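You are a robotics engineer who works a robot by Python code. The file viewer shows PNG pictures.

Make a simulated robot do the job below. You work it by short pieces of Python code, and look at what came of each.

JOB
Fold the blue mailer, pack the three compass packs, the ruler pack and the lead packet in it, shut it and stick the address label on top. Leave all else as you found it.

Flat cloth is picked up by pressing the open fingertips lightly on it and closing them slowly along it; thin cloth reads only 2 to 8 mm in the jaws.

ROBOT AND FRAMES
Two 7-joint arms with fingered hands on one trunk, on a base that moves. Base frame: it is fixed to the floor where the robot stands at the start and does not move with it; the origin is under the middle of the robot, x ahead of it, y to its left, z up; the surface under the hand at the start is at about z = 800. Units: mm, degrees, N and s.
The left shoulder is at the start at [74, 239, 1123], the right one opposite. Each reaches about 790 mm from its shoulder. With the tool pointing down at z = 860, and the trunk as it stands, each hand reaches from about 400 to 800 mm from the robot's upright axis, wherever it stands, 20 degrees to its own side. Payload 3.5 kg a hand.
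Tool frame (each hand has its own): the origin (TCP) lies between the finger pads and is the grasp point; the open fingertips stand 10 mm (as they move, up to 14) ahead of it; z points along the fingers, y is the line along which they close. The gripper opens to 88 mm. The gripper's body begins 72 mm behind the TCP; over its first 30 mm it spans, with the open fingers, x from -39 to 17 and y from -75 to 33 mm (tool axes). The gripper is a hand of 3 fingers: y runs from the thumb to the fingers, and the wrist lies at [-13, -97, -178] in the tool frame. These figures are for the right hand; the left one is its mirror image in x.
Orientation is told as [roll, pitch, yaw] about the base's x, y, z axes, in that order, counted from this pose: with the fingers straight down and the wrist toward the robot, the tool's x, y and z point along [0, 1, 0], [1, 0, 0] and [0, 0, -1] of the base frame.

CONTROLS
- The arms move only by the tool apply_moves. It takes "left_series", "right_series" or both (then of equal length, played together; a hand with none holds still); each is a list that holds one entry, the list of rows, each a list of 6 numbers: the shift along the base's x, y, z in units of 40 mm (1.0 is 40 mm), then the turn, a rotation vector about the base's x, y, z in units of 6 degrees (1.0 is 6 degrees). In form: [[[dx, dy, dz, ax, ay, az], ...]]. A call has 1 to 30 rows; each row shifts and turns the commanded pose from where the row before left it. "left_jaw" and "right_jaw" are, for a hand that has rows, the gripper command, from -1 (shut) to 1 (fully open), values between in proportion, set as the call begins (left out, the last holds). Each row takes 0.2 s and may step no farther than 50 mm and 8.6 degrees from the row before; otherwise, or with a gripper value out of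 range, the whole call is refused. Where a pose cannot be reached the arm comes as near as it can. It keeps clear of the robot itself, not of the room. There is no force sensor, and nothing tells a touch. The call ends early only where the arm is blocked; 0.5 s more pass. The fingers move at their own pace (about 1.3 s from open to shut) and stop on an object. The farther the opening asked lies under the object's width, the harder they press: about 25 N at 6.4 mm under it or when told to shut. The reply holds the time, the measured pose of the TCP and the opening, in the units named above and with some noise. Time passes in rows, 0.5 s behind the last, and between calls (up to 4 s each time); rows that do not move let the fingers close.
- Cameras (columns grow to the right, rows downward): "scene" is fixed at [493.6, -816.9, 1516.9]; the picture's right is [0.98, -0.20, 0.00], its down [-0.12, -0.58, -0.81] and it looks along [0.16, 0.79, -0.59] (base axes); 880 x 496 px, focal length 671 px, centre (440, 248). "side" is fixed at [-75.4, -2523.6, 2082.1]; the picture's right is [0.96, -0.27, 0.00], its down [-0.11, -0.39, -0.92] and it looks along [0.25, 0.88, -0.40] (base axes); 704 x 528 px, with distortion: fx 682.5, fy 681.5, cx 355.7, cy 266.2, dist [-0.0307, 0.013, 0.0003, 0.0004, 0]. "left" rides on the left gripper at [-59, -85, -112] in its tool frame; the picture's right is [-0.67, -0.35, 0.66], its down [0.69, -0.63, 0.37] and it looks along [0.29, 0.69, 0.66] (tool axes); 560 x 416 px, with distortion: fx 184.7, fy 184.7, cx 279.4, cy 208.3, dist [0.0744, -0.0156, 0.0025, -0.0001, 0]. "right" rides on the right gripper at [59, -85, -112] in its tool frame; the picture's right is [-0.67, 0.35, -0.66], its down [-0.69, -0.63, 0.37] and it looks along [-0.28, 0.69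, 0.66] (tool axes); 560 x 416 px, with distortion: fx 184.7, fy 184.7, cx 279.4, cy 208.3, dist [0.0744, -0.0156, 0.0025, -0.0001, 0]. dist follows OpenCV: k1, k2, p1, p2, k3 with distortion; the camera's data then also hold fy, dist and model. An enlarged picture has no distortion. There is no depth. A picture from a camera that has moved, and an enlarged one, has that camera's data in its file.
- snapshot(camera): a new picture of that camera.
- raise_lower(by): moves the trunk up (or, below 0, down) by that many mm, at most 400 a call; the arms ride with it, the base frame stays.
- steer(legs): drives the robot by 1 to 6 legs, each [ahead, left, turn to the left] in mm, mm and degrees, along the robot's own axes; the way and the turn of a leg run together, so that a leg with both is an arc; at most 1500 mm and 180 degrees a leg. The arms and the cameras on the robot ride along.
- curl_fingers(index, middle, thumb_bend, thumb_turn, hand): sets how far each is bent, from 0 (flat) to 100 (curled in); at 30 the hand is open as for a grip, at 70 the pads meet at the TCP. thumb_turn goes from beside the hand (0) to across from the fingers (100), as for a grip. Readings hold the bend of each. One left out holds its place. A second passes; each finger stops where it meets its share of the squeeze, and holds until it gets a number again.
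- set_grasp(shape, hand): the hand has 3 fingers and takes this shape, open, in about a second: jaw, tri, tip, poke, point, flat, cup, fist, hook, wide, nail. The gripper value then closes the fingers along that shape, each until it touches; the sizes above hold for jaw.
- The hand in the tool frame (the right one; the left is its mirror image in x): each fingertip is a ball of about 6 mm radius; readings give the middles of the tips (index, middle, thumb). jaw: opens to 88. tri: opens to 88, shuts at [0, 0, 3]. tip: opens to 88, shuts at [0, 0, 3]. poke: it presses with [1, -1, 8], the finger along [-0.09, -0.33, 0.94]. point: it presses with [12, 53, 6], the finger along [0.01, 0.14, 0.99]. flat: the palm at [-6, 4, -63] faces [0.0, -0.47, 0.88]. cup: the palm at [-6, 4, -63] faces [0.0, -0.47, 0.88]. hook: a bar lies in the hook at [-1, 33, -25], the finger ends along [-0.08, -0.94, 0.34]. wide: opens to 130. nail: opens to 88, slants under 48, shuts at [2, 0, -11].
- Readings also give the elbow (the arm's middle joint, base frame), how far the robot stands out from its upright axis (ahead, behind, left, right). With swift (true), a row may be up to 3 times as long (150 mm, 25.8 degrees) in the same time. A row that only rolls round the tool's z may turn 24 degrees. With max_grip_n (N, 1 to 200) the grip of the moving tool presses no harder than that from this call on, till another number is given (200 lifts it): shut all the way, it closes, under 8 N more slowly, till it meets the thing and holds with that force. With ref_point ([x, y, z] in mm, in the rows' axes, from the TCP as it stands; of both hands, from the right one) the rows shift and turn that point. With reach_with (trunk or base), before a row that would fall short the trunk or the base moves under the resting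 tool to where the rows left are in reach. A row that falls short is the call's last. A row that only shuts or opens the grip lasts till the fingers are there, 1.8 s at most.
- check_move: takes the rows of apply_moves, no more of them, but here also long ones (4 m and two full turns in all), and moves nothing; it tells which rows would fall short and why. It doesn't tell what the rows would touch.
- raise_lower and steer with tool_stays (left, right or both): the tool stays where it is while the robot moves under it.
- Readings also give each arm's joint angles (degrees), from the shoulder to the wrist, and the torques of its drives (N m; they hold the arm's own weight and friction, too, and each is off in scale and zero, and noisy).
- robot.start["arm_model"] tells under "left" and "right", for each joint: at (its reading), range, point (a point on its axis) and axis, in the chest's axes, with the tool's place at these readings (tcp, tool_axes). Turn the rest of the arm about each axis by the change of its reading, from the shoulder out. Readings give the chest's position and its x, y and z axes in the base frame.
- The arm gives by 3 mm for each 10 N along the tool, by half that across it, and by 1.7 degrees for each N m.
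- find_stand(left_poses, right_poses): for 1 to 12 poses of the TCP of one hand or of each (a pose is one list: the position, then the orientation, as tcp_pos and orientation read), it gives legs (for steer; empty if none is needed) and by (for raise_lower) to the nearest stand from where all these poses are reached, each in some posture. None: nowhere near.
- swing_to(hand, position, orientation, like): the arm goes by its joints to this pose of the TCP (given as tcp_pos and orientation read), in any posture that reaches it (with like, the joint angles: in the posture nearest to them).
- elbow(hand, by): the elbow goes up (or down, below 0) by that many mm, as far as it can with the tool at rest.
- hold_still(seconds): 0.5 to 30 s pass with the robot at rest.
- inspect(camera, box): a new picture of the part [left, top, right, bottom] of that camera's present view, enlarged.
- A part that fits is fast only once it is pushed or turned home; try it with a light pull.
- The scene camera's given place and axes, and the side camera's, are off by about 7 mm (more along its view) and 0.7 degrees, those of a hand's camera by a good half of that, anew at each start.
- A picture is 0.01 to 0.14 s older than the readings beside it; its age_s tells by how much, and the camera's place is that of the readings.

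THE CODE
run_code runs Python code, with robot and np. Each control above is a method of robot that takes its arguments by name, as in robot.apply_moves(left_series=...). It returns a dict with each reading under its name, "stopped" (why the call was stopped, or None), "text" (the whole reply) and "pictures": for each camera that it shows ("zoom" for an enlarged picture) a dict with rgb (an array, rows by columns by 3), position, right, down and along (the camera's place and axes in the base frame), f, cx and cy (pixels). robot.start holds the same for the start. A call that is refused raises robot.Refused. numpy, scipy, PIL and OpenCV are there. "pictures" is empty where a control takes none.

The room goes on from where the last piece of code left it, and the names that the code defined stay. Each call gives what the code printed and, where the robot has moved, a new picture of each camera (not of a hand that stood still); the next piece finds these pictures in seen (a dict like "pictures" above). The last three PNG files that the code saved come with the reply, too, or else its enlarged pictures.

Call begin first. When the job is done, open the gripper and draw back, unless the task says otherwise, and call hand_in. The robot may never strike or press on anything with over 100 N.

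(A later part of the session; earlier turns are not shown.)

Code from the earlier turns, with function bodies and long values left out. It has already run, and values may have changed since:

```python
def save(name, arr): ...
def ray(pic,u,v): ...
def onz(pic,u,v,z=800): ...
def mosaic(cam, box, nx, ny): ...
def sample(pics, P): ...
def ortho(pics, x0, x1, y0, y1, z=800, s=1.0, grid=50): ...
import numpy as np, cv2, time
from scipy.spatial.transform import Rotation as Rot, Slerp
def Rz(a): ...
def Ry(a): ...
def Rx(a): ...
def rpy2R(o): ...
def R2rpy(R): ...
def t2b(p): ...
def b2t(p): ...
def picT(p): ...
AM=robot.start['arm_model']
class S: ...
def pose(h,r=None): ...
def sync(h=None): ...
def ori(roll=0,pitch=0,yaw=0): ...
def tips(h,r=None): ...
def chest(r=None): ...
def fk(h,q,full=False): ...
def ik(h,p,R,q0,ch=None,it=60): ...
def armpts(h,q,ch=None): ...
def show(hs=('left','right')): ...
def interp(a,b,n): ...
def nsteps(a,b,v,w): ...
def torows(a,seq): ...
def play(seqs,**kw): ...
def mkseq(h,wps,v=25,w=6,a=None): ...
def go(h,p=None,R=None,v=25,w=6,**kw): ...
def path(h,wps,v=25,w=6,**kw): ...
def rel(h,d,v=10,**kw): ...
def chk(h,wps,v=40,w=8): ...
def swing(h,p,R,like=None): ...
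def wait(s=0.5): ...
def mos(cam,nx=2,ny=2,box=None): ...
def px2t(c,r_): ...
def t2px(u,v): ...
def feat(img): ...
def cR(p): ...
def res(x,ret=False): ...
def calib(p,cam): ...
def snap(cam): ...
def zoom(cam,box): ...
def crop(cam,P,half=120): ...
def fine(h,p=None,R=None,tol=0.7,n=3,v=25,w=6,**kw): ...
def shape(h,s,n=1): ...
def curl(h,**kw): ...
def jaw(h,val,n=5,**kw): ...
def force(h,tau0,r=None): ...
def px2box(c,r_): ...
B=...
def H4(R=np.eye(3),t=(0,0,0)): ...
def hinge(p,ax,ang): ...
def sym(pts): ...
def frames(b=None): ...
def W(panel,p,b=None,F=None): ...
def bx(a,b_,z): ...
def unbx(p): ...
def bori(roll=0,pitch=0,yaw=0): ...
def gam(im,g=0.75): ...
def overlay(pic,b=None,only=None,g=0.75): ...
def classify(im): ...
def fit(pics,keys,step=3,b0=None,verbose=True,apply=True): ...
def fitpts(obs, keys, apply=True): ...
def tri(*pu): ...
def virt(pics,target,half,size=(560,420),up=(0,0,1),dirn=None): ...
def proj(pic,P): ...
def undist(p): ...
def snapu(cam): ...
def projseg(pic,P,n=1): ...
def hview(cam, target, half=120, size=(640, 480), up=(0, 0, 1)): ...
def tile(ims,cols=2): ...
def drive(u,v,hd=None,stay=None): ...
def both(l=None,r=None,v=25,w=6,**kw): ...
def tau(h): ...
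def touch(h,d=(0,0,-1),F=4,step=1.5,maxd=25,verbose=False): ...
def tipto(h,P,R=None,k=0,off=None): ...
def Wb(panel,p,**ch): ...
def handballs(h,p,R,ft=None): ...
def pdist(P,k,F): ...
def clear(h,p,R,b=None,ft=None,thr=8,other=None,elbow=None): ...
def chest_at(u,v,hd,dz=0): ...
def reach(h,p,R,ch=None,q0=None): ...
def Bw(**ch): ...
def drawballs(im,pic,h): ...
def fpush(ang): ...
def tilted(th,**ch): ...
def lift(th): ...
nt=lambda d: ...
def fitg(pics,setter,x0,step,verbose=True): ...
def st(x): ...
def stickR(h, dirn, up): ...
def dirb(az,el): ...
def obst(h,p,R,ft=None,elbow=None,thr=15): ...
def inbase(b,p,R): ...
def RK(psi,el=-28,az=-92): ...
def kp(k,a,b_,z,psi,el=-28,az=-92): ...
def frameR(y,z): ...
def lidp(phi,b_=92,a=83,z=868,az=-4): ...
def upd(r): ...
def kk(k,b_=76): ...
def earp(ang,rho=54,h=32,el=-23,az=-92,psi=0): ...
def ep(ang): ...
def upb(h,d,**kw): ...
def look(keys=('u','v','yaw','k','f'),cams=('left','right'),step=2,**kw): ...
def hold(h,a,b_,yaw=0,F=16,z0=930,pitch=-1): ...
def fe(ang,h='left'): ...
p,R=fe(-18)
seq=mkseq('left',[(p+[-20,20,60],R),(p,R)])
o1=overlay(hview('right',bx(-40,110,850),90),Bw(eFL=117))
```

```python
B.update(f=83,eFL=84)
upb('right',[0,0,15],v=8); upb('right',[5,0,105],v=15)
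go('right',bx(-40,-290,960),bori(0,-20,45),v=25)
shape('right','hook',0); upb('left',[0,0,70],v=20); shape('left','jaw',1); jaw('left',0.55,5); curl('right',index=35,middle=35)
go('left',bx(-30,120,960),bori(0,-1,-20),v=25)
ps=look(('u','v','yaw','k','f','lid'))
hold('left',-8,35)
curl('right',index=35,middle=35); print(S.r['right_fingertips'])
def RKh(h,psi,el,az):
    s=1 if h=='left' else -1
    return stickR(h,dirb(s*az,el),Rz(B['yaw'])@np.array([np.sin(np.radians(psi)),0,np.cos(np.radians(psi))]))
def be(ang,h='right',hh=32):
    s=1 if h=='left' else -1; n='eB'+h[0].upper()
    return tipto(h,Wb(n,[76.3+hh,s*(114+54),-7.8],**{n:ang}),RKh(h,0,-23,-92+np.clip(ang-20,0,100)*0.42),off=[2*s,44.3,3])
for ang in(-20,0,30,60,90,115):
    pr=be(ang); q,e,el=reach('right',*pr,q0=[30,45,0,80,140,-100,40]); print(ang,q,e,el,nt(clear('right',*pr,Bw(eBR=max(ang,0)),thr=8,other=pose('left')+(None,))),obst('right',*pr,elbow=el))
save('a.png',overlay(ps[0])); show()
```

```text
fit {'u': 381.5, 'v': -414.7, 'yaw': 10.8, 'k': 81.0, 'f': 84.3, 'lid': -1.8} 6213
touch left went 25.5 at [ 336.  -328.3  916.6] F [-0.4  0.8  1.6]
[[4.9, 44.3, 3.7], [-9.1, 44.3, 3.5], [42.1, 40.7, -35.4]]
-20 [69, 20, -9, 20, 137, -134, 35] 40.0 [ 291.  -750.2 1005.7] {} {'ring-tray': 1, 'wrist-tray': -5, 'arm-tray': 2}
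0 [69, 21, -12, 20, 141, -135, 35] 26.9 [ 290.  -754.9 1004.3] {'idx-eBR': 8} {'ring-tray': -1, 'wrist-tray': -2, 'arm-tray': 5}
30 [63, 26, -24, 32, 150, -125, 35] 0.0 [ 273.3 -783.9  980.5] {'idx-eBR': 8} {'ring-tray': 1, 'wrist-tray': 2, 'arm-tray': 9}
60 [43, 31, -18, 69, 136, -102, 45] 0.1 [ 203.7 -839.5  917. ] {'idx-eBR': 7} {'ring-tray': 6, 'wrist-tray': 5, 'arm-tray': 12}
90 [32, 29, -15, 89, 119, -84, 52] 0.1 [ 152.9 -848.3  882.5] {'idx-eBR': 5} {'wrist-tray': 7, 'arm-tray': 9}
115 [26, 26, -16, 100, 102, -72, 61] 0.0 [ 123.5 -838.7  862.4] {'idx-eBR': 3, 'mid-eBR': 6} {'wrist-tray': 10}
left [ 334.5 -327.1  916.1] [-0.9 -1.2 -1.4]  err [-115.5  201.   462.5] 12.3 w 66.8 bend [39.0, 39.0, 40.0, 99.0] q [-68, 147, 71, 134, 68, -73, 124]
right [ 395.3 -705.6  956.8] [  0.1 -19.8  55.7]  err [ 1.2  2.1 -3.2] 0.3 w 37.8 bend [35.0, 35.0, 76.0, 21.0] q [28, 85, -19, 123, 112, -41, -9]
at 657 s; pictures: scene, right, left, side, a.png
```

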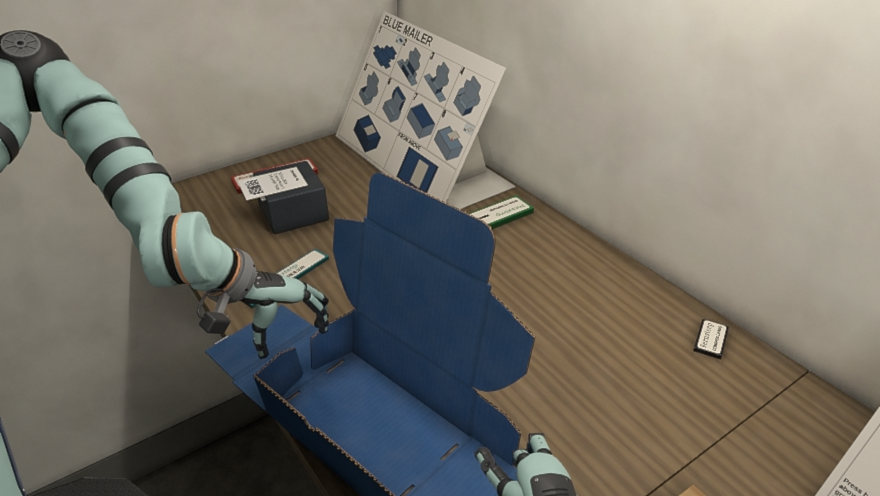

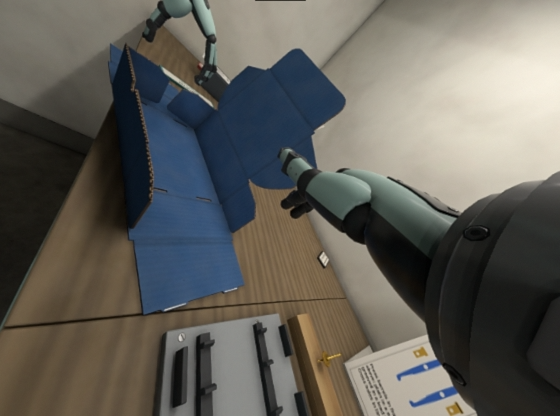

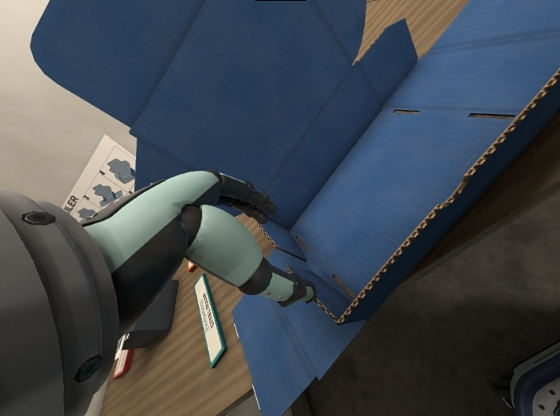

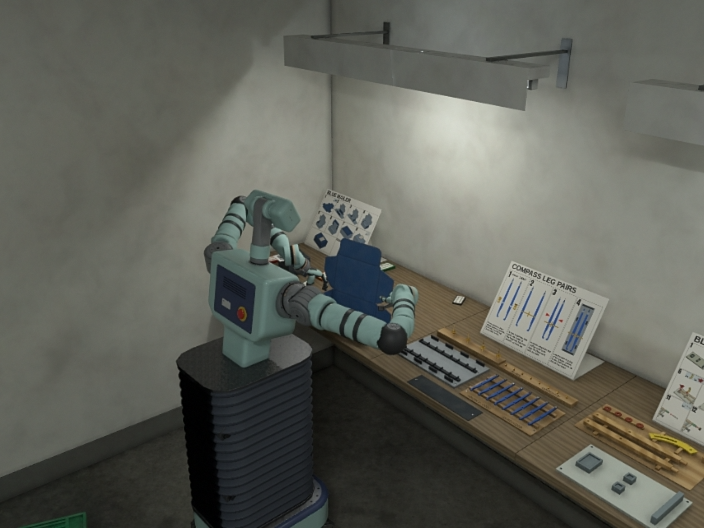

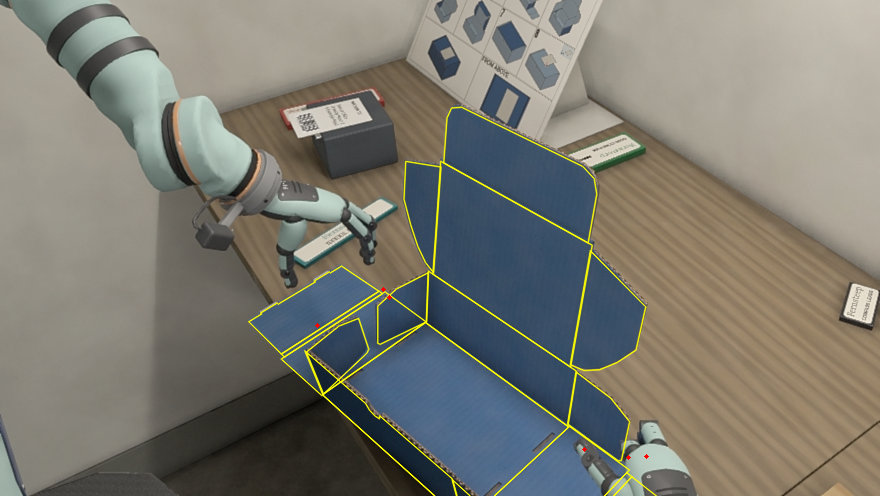

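```python
sync()
def play(seqs,lim=16,**kw):
    n=max(len(s) for s in seqs.values())
    seqs={h:list(s)+[s[-1]]*(n-len(s)) for h,s in seqs.items()}
    for i in range(0,n,30):
        a={h+'_series':[torows(S.cmd[h],s[i:i+30])] for h,s in seqs.items()}
        r=upd(robot.apply_moves(**a,**kw))
        for h,s in seqs.items(): S.cmd[h]=s[i:i+30][-1]
        extra=[l for l in r['text'].split('\n') if not l.startswith(('clock','left_','right_','trunk travel','robot x','stands out','chest '))]
        if extra: print('REPLY:',extra)
        bad=r.get('stopped') or any('short' in l for l in extra)
        for h in seqs:
            p,R=pose(h)
            if np.linalg.norm(p-S.cmd[h][0])>lim or np.degrees(Rot.from_matrix(R@S.cmd[h][1].T).magnitude())>6: bad=True; print('OFF',h,p-S.cmd[h][0])
            q=np.array(r[h+'_joint angles']); rg=np.array(AM[h]['range'])
            if ((q<rg[:,0]+1.5)|(q>rg[:,1]-1.5)).any(): print('near limit',h,np.round(q))
        if bad:
            for h in seqs: sync(h)
            raise RuntimeError('stopped or fell short')
    return r
upb('left',[0,10,70],v=20)
tgt=(bx(-40,110,1010),bori(0,-8,-15))
print(reach('left',*tgt,q0=[40,35,0,120,90,-130,80]))
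swing('left',*tgt,like=[45,35,-5,120,85,-125,75]); show()
```

```text
REPLY: ["left joints allow a turn about the tool's z of: [100.0, -20.0]"]
([56, 46, -18, 142, 122, -162, 132], 20.0, array([207.9, -76.2, 997.7]))
left [ 320.4 -314.3 1011. ] [-0.1 -8.  -4.3]  err [-1.2 -0.1  1. ] 0.2 w 66.8 bend [39.0, 39.0, 40.0, 99.0] q [-41, 136, 64, 142, 81, -70, 116]
right [ 395.  -705.5  956.8] [  0.1 -19.8  55.7]  err [-0.3  0.1  0. ] 0.0 w 37.8 bend [35.0, 35.0, 76.0, 21.0] q [28, 85, -18, 123, 112, -41, -8]
at 660 s; pictures: scene, left, side
```

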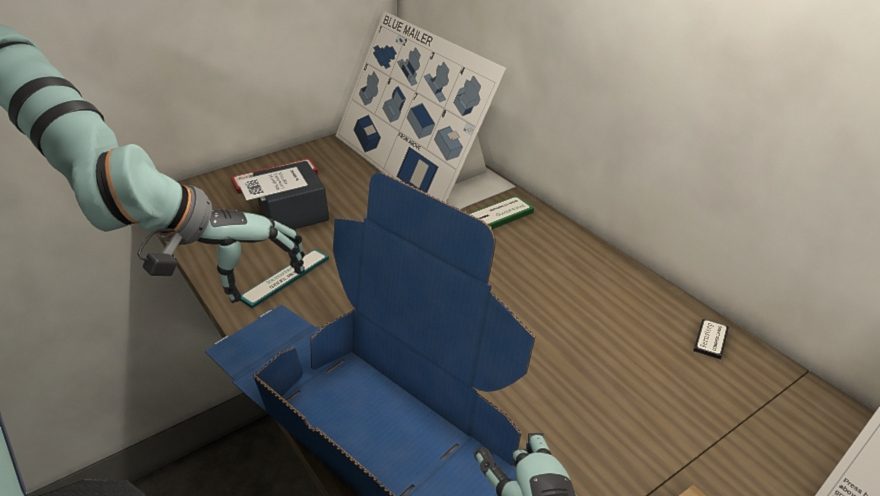

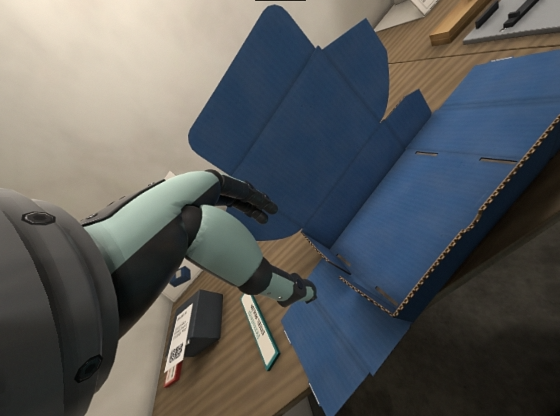

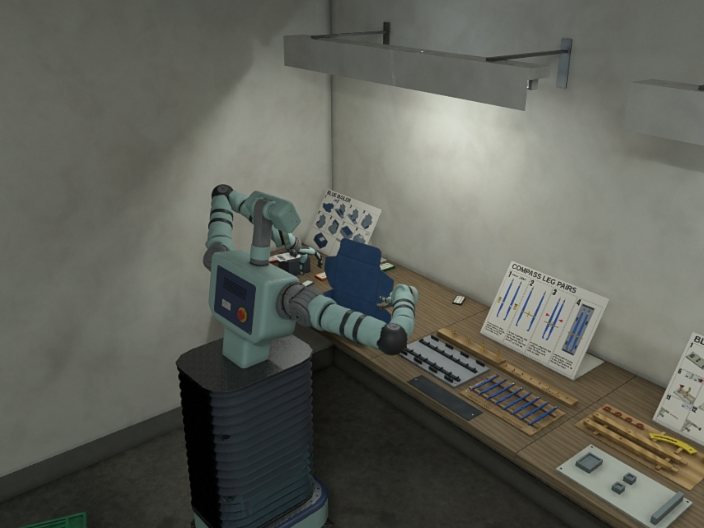

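```python
go('right',[330,-790,990],None,v=25)
drive(-50,-485,10)
tgt=(bx(-8,45,950),bori(0,-1,0))
print(reach('left',*tgt,q0=[55,20,-40,120,70,-120,100]))
go('left',bx(-20,60,1010),bori(0,-5,0),v=20)
print(clear('left',*tgt,thr=25))
swing('left',bx(-8,45,985),bori(0,-1,0),like=[65,25,-50,125,70,-120,115]); show()
```

```text
REPLY: ["right joints allow a turn about the tool's z of: [30.0, -60.0]"]
robot [ -46.6 -481.6] 9.8
([70, 32, -50, 128, 107, -159, 153], 0.0, array([ 243.6, -115.9, 1010.9]))
REPLY: ['left hand out of reach, approached as far as the arm can: row 3 (row 3: joint 2 at its end (1 is at the shoulder); short by 8.0 mm and 1.0 degrees)', "left joints allow a turn about the tool's z of: [110.0, 0.0]"]
OFF left [-17.4  59.9   1.6]
near limit left [-63. 147.  89. 137.  89. -90. 126.]
Traceback (most recent call last):
  File "code69", line 6, in <module>
    go('left',bx(-20,60,1010),bori(0,-5,0),v=20)
    ~~^^^^^^^^^^^^^^^^^^^^^^^^^^^^^^^^^^^^^^^^^^
  File "code68", line 20, in play
    raise RuntimeError('stopped or fell short')
RuntimeError: stopped or fell short
at 664 s; pictures: scene, right, left, side
```

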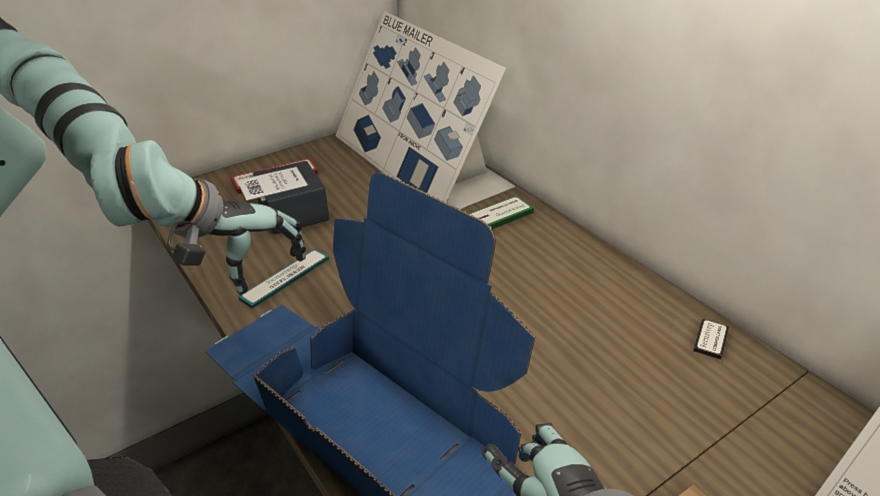

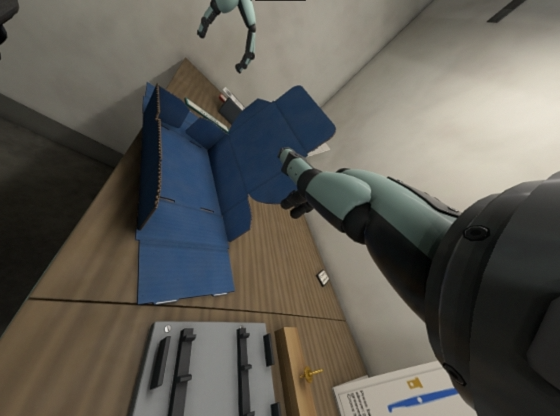

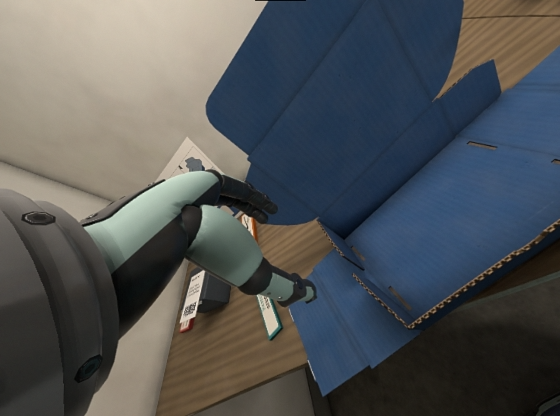

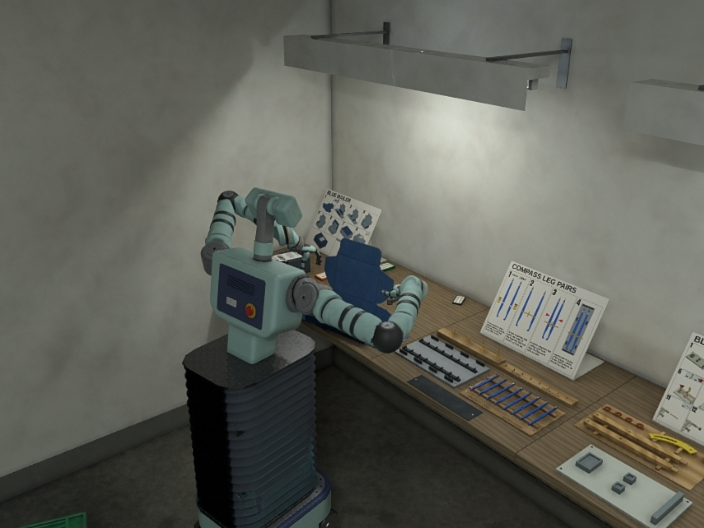

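```python
drive(-300,-525,10)
x,y,h=S.r['robot x, y, heading']
swing('left',[150,-230,1010],ori(0,-12,-15),like=[45,35,-10,105,80,-115,70]); show(); print(b2t(S.r['left_elbow']))
```

```text
robot [-304.2 -527. ] 9.6
left [ 150.5 -228.8 1010.5] [  0.1 -11.8 -14.8]  err [0.5 1.2 0.5] 0.3 w 66.8 bend [39.0, 39.0, 40.0, 99.0] q [46, 72, -20, 128, 84, -81, 59]
right [ 137.4 -768.8  992.5] [  0.  -20.   62.8]  err [1.5 0.6 0.3] 0.1 w 37.8 bend [35.0, 35.0, 76.0, 21.0] q [-16, 82, 28, 124, 134, -55, -24]
[-175.9    0.3 1074. ]
at 670 s; pictures: scene, right, left, side
```

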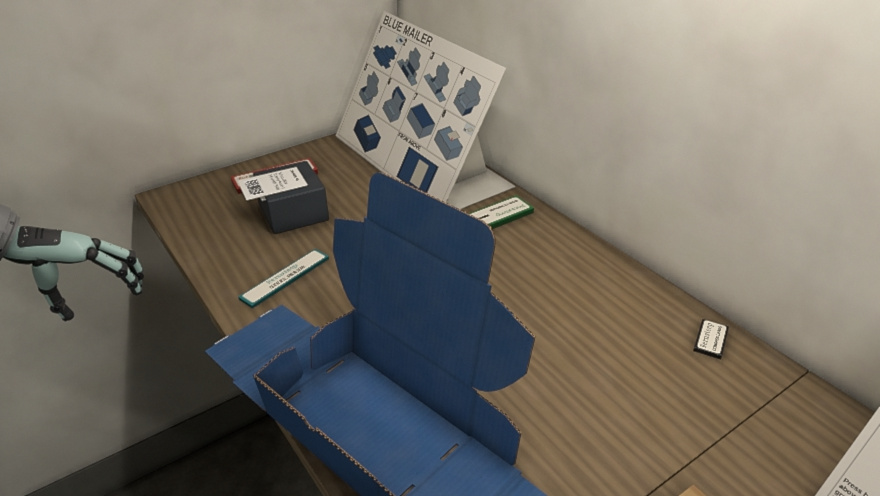

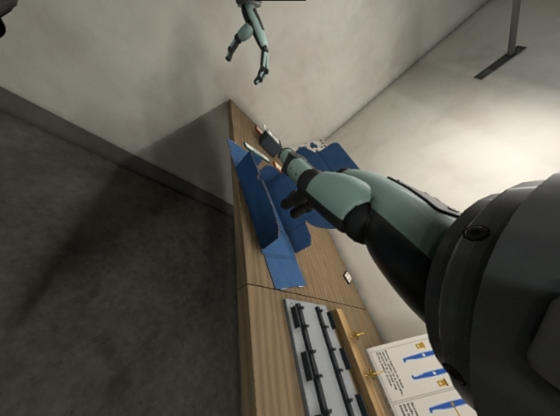

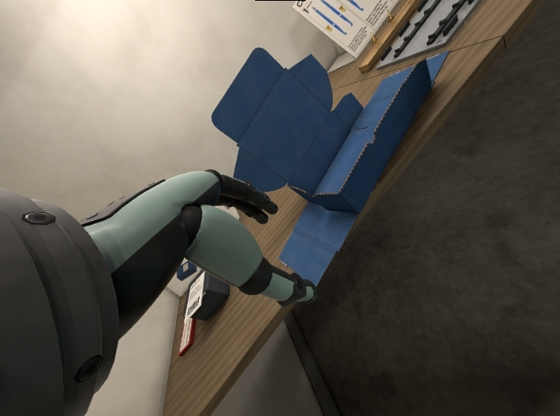

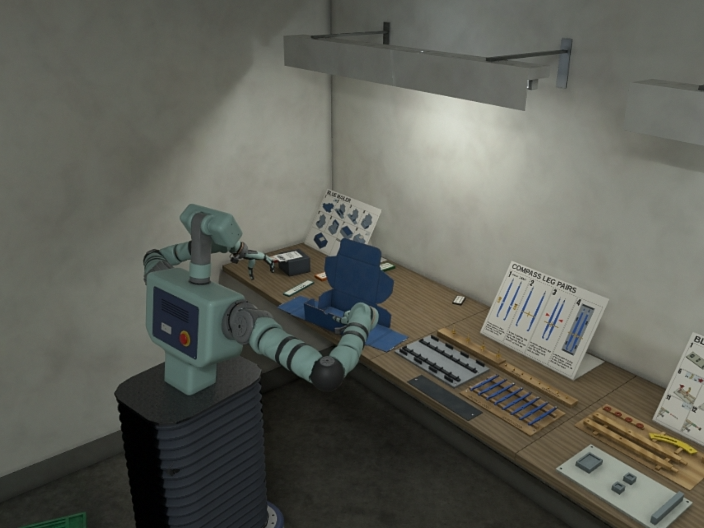

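```python
_play=play
import re
def play(seqs,lim=16,**kw):
    import io,contextlib
    buf=io.StringIO()
    try:
        with contextlib.redirect_stdout(buf): r=_play(seqs,lim,**kw)
    finally:
        t=re.sub(r'''["'](left|right) joints allow a turn[^\]]*\]["'](, )?''','',buf.getvalue()).replace('REPLY: []\n','')
        if t.strip(): print(t.strip())
    return r
d=np.array([244,42,0])
both((bx(-8,35,950)-d,bori(0,-3,0)),(np.array([350,-800,960])-d,ori(0,-25,50)),v=25); show()
drive(-60,-485,10)
ps=look(('u','v','yaw','k','f','lid'))
hold('left',-8,35); show()
def be(ang,h='right',hh=32):
    s=1 if h=='left' else -1; n='eB'+h[0].upper()
    return tipto(h,Wb(n,[76.3+hh,s*(114+54),-7.8],**{n:ang}),RKh(h,0,-28,-85+np.clip(ang-20,0,100)*0.36),off=[2*s,44.3,3])
for ang in(-15,0,15,30,45,60,90,115):
    pr=be(ang); q,e,el=reach('right',*pr,q0=[30,45,0,80,140,-100,40]); print(ang,q,e,el,nt(clear('right',*pr,Bw(eBR=max(ang,0)),thr=8,other=pose('left')+(None,))),obst('right',*pr,elbow=el))
```

```text
left [ 123.7 -422.9  948.4] [ 0.2 -2.8 10.5]  err [ 0.6  0.9 -1.6] 0.4 w 66.8 bend [39.0, 39.0, 40.0, 99.0] q [81, 38, -64, 126, 93, -134, 145]
right [ 106.1 -840.   959. ] [ -0.1 -24.8  49.9]  err [ 0.1  2.  -1. ] 0.3 w 37.8 bend [35.0, 35.0, 76.0, 21.0] q [-31, 63, 41, 126, 128, -57, -28]
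robot [ -62.9 -483.4] 9.9
fit {'u': 382.3, 'v': -413.5, 'yaw': 10.8, 'k': 81.3, 'f': 85.4, 'lid': -1.7} 5833
touch left went 15.0 at [ 369.4 -381.3  811.9] F [ 0.8 -0.1 17.5]
left [ 369.4 -381.3  811.9] [-0.1 -1.  10.8]  err [ 2.3 -1.8  7. ] 0.1 w 67.2 bend [39.0, 39.0, 40.0, 99.0] q [64, 33, -72, 116, 61, -115, 129]
right [ 345.4 -797.2  959. ] [  0.  -24.8  50.3]  err [ 0.7  0.6 -0.9] 0.1 w 37.8 bend [35.0, 35.0, 76.0, 21.0] q [-31, 63, 40, 126, 128, -57, -28]
-15 [57, 33, -19, 36, 144, -120, 36] 0.3 [ 301.8 -775.3  983. ] {} {'ring-tray': 13, 'wrist-tray': 14}
0 [53, 36, -19, 45, 145, -119, 39] 0.0 [ 288.4 -794.9  971.2] {'idx-eBR': 8} {'ring-tray': 11}
15 [49, 37, -19, 53, 146, -117, 41] 0.1 [ 274.9 -811.2  961.3] {'idx-eBR': 8} {'ring-tray': 12}
30 [42, 39, -16, 64, 142, -110, 44] 0.0 [ 250.8 -832.3  944.8] {'idx-eBR': 8} {'ring-tray': 14}
45 [35, 40, -13, 76, 136, -102, 48] 0.0 [ 222.7 -849.1  927.9] {'idx-eBR': 7} {}
60 [29, 40, -11, 86, 130, -94, 51] 0.0 [ 197.4 -859.2  914.1] {'idx-eBR': 7} {}
90 [21, 37, -10, 101, 114, -79, 60] 0.1 [ 157.8 -863.9  892.6] {'idx-eBR': 5} {}
115 [18, 34, -11, 109, 99, -70, 69] 0.1 [ 137.3 -854.6  877.4] {'idx-eBR': 3, 'mid-eBR': 7} {}
at 685 s; pictures: scene, right, left, side, 867_zoom.png
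```

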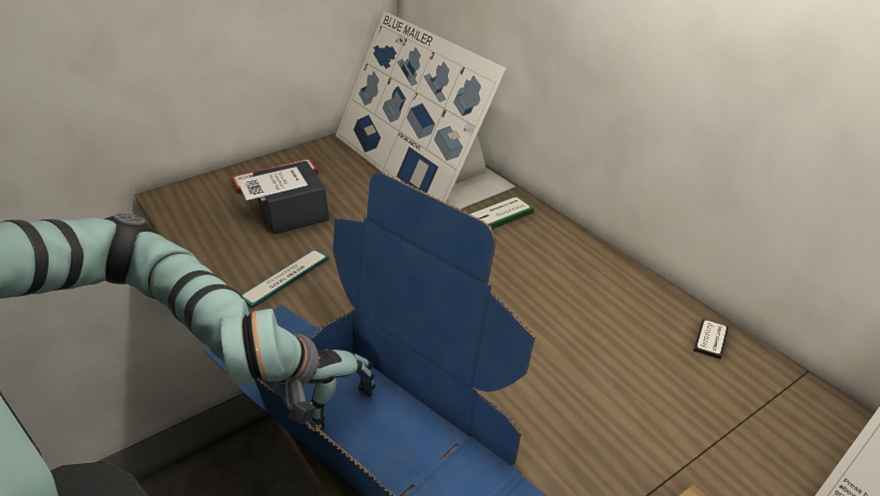

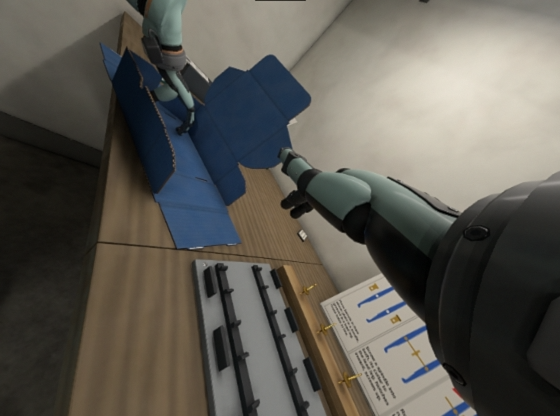

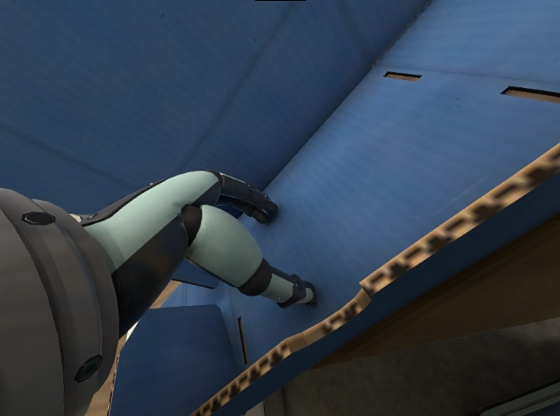

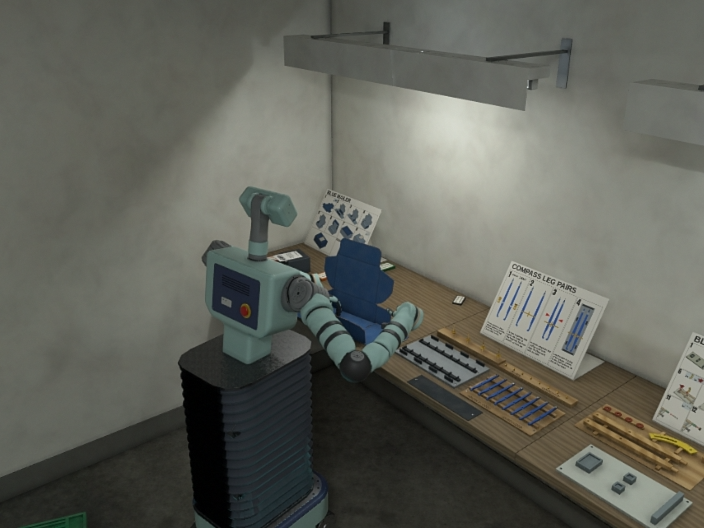

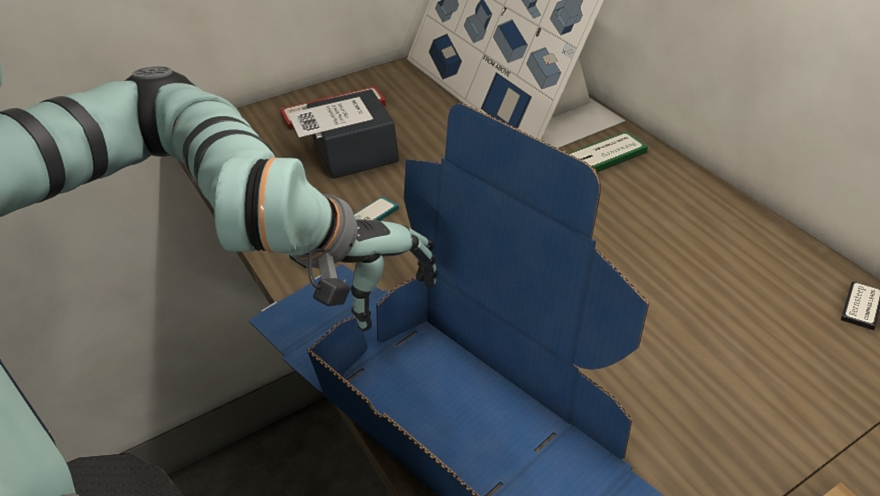

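```python
p,R=be(-18); pre=p+Rz(B['yaw'])@[0,-60,40]
seq=mkseq('right',[(pre,R),(p,R)]); print([c for c in [{**clear('right',*w,thr=5),**obst('right',*w,thr=5)} for w in seq] if c])
print(chk('right',[(pre,R),(p,R),be(30),be(60),be(90),be(115)]))
go('right',pre,R,v=25); print(b2t(S.r['right_elbow'])); fine('right',p,R,v=12); print(b2t(S.r['right_elbow']))
go('right',*be(0),v=6)
B['k']=88
path('right',[be(a) for a in(5,15,30,45,60,75,90,102,112)],v=6,w=3); wait(0.5)
o1=overlay(crop('scene',bx(30,-110,850),110),Bw(eBR=115))
path('right',[be(a) for a in(100,88,75,62)],v=5,w=3)
upb('right',[-10,-60,50],v=15)
B.update(eBR=86)
ps=look(('k','lid'),cams=())
save('b.png',tile([o1,overlay(crop('scene',bx(30,-110,850),110)),overlay(hview('left',bx(30,-110,850),110)),overlay(hview('right',bx(0,-110,850),110))])); show()
```

```text
[]
every row is in reach
right fingertips at the last pose, as now bent (base frame): [[598.0, -280.0, 847.0], [599.0, -287.0, 834.0], [624.0, -290.0, 893.0]]
near limit right [  62.   44.  -36.   34.  165. -123.   35.]
[ 315.  -805.9 1023.6]
[ 302.9 -783.4  981.1]
fit {'k': 82.0, 'lid': -2.0} 3813
left [ 367.9 -380.8  812.3] [ 0.  -0.7 10.8]  err [ 0.8 -1.2  7.4] 0.3 w 66.5 bend [39.0, 39.0, 40.0, 99.0] q [64, 33, -72, 116, 61, -115, 129]
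right [ 415.8 -636.8  902.6] [71.6 21.  37.4]  err [ 2.5  1.1 -1.2] 0.4 w 38.6 bend [35.0, 35.0, 76.0, 21.0] q [26, 52, -9, 90, 142, -93, 51]
at 705 s; pictures: scene, right, side, b.png
```

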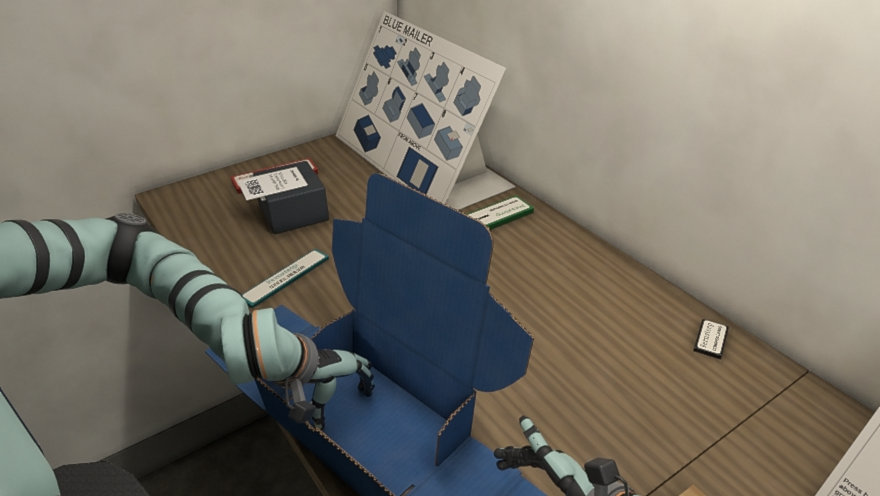

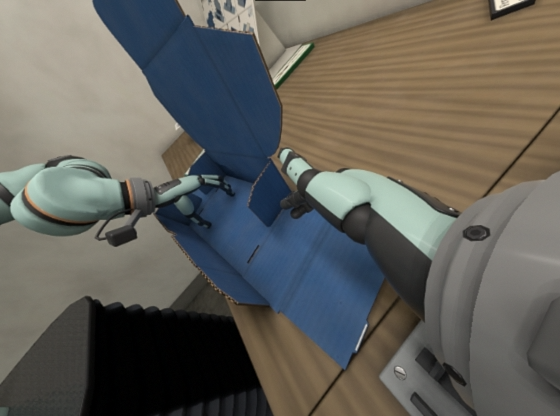

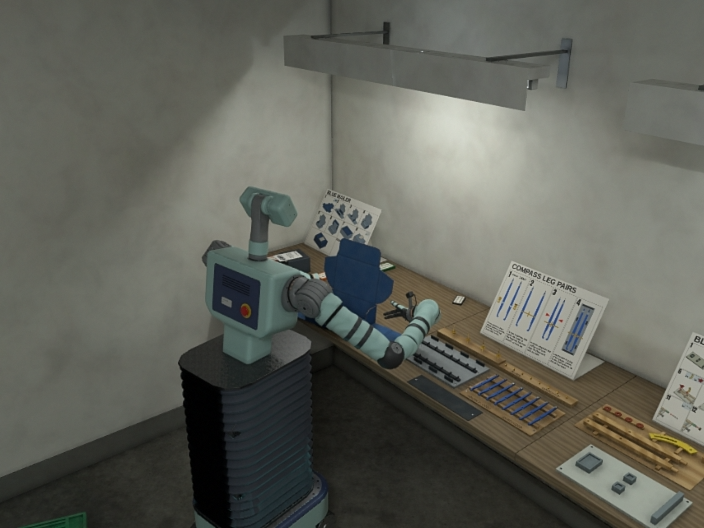

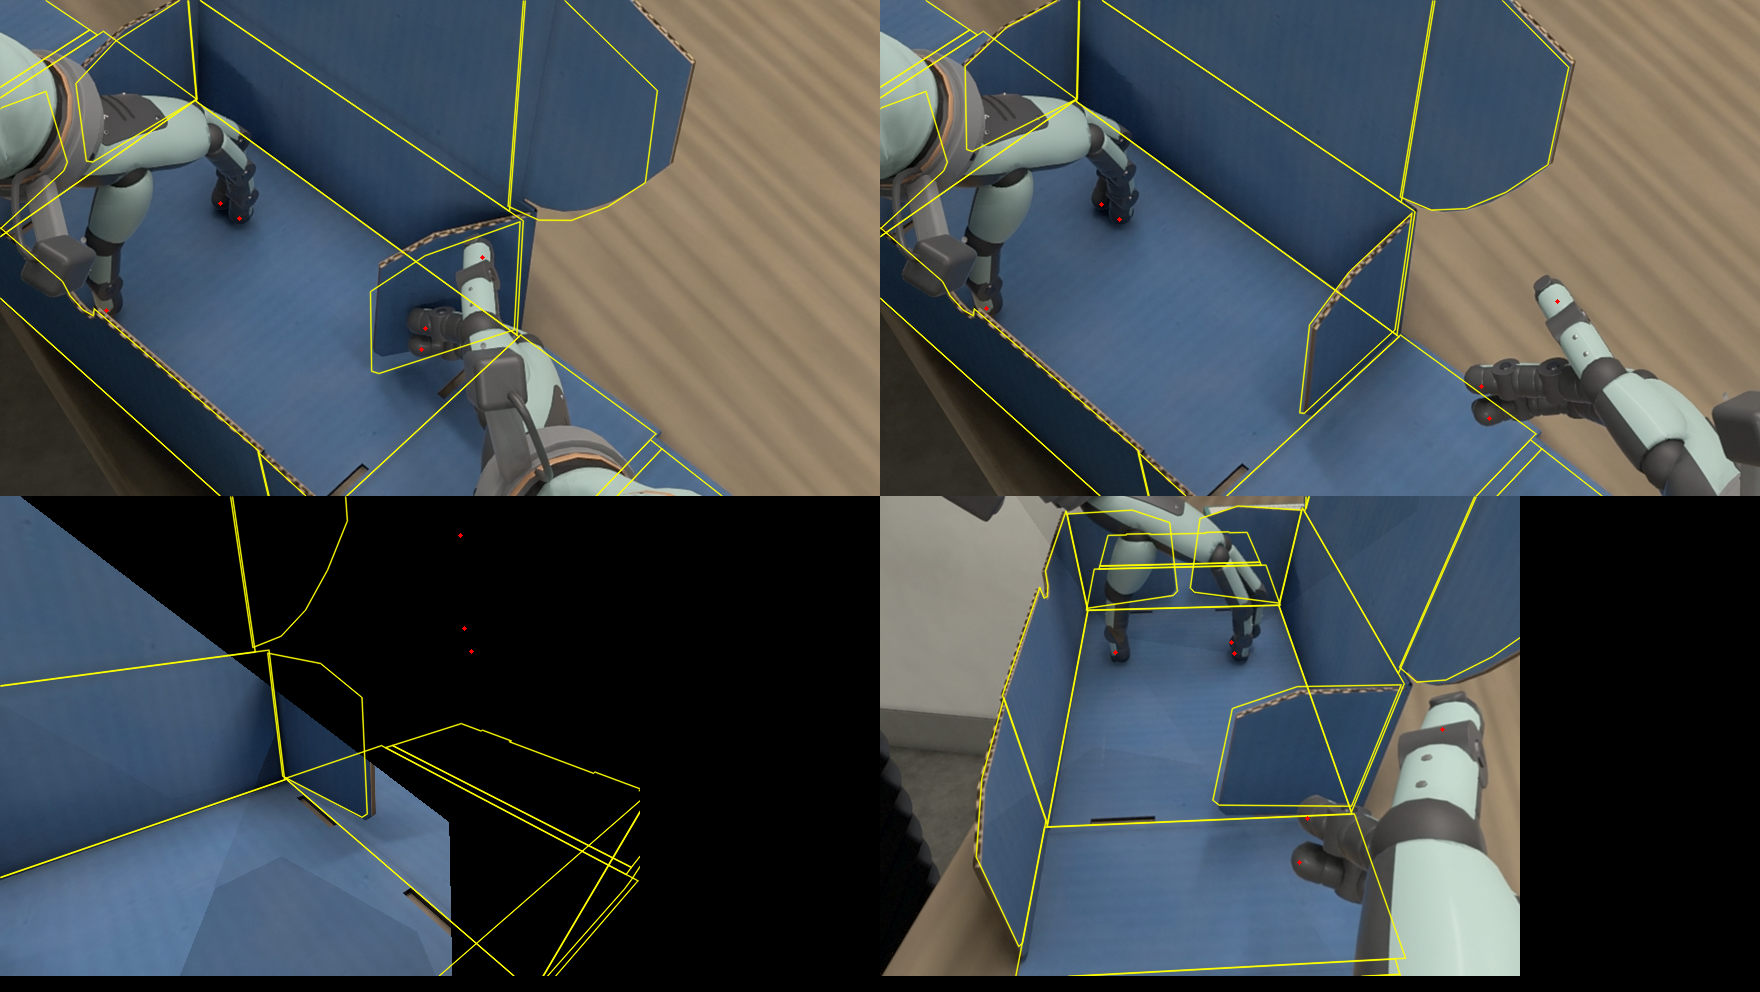

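```python
B.update(eBR=84)
p,R=fe(-18,'right'); pre=p+Rz(B['yaw'])@[-10,-50,70]; mid=(S.cmd['right'][0]+Rz(B['yaw'])@[-60,-30,50],None)
seq=mkseq('right',[mid,(pre,R),(p,R)]+[fe(a,'right') for a in(-5,)]); print([c for c in [{**clear('right',*w,thr=3,other=pose('left')+(None,)),**obst('right',*w,thr=5)} for w in seq] if c])
t=chk('right',[mid,(pre,R),(p,R)]+[fe(a,'right') for a in(30,60,90,115)]); print(t)
if t.startswith('every'):
    path('right',[mid,(pre,R)],v=25); fine('right',p,R,v=12); print(b2t(S.r['right_elbow']))
    path('right',[fe(a,'right') for a in(0,15,30,45,60,75,90,102,113)],v=6,w=3); wait(0.5)
    o1=overlay(crop('scene',bx(-30,-110,850),110),Bw(eFR=117))
    path('right',[fe(a,'right') for a in(100,88,75,62)],v=5,w=3)
    upb('right',[30,-70,70],v=15)
    B.update(eFR=85)
    save('b.png',tile([o1,overlay(crop('scene',bx(-10,-110,850),110)),overlay(hview('left',bx(0,-110,850),110)),overlay(hview('right',bx(0,-110,850),110))])); show()
```

```text
[{'midT-eFR': 0}]
every row is in reach
right fingertips at the last pose, as now bent (base frame): [[543.0, -322.0, 853.0], [555.0, -313.0, 851.0], [537.0, -359.0, 892.0]]
[ -43.  -796.7  844.4]
left [ 368.2 -380.8  812.6] [ 0.  -0.8 11. ]  err [ 1.  -1.2  7.7] 0.3 w 68.8 bend [39.0, 39.0, 38.0, 99.0] q [64, 33, -72, 116, 61, -115, 129]
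right [ 414.3 -664.3  899. ] [ -4.4 -32.5  94.1]  err [-0.7  1.4 -0.9] 0.3 w 38.1 bend [35.0, 35.0, 76.0, 21.0] q [19, 45, 7, 99, 141, -99, -39]
at 727 s; pictures: scene, right, side, b.png
```

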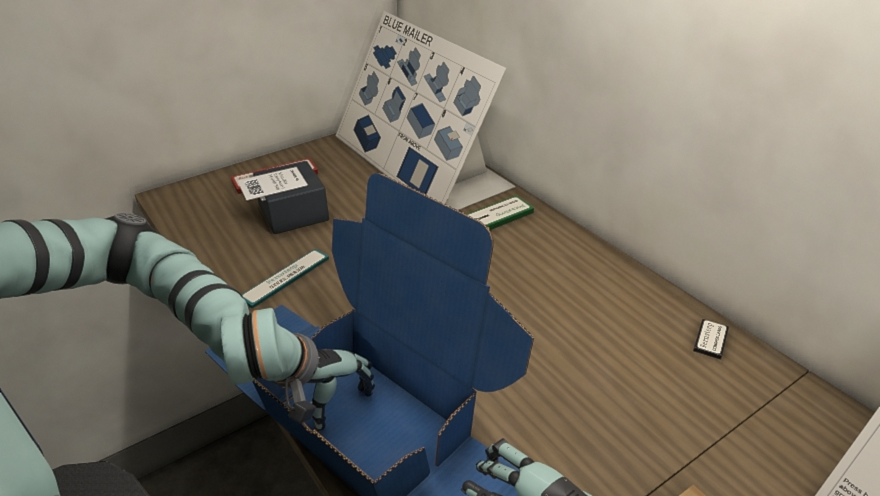

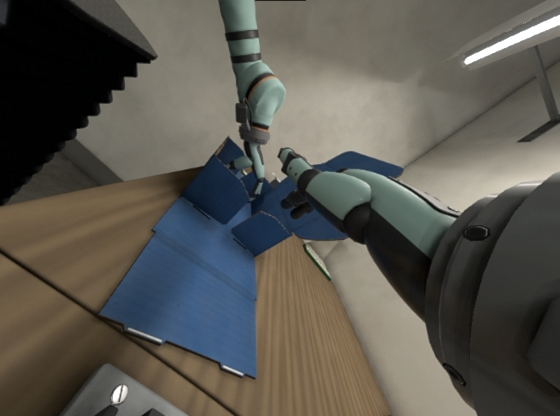

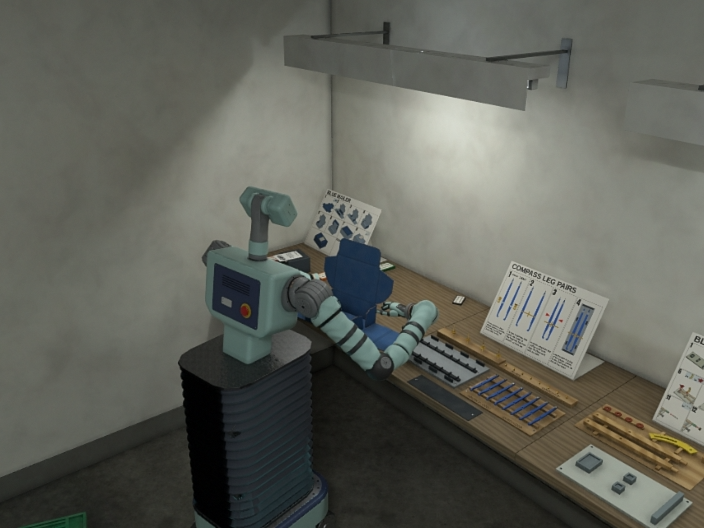

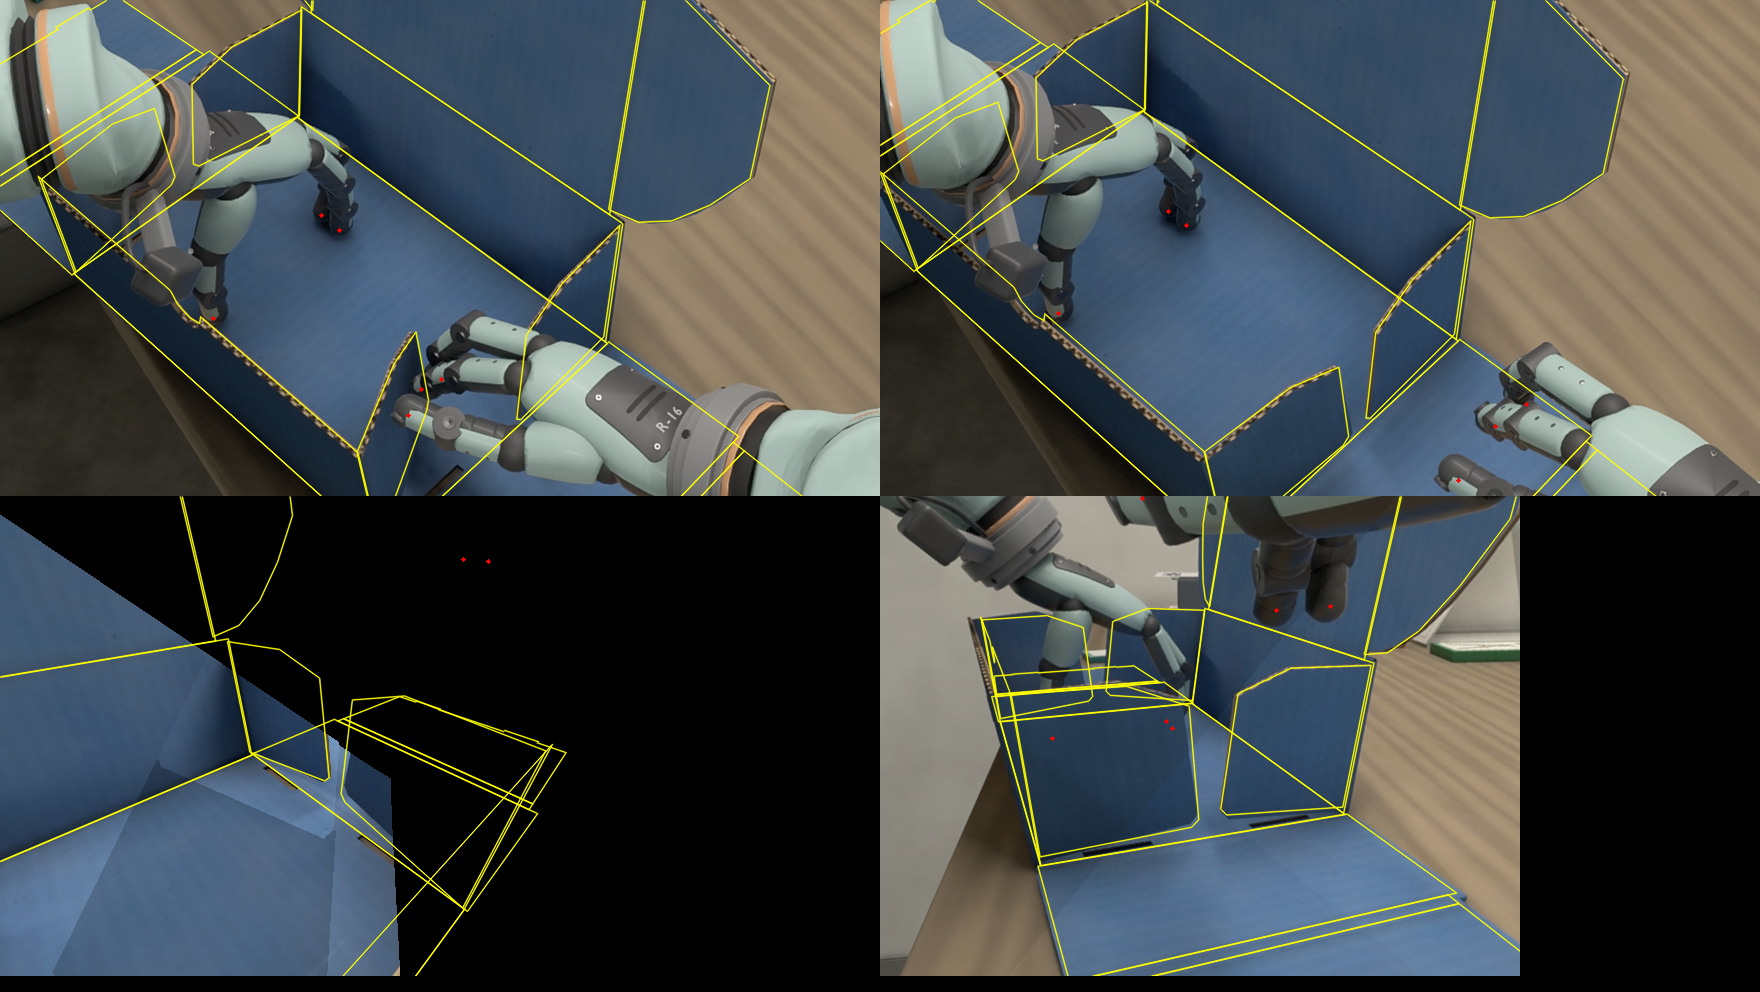

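```python
go('right',bx(30,-190,905),bori(0,10,55),v=20)
zs=mos('right',3,3,[0,0,420,416])
def orthob(pics,a0,a1,b0,b1,z,s,grid=20):
    As=np.arange(a1,a0,-1/s); Bs=np.arange(b1,b0,-1/s); A_,B_=np.meshgrid(As,Bs,indexing='ij')
    P=np.stack([A_,B_,np.full_like(A_,z)],-1)@Rz(B['yaw']).T+np.array([B['u'],B['v'],0]); img=gam(sample(pics,P)).copy()
    for b_ in range(int(np.ceil(b0/grid))*grid,int(b1)+1,grid):
        u=int(round((b1-b_)*s)); cv2.line(img,(u,0),(u,22),(255,255,0),1); cv2.putText(img,str(b_),(u+2,12),0,0.4,(255,255,0),1)
    for a in range(int(np.ceil(a0/grid))*grid,int(a1)+1,grid):
        v=int(round((a1-a)*s)); cv2.line(img,(0,v),(22,v),(255,255,0),1); cv2.putText(img,str(a),(2,v-2),0,0.4,(255,255,0),1)
    return img
save('o.png',orthob(zs,-90,90,-300,-90,803.2,5))
save('b.png',gam(hview('right',bx(-40,-281,802),22,size=(800,600))['rgb']))
```

```text
at 730 s; pictures: scene, right, side, o.png, b.png
```

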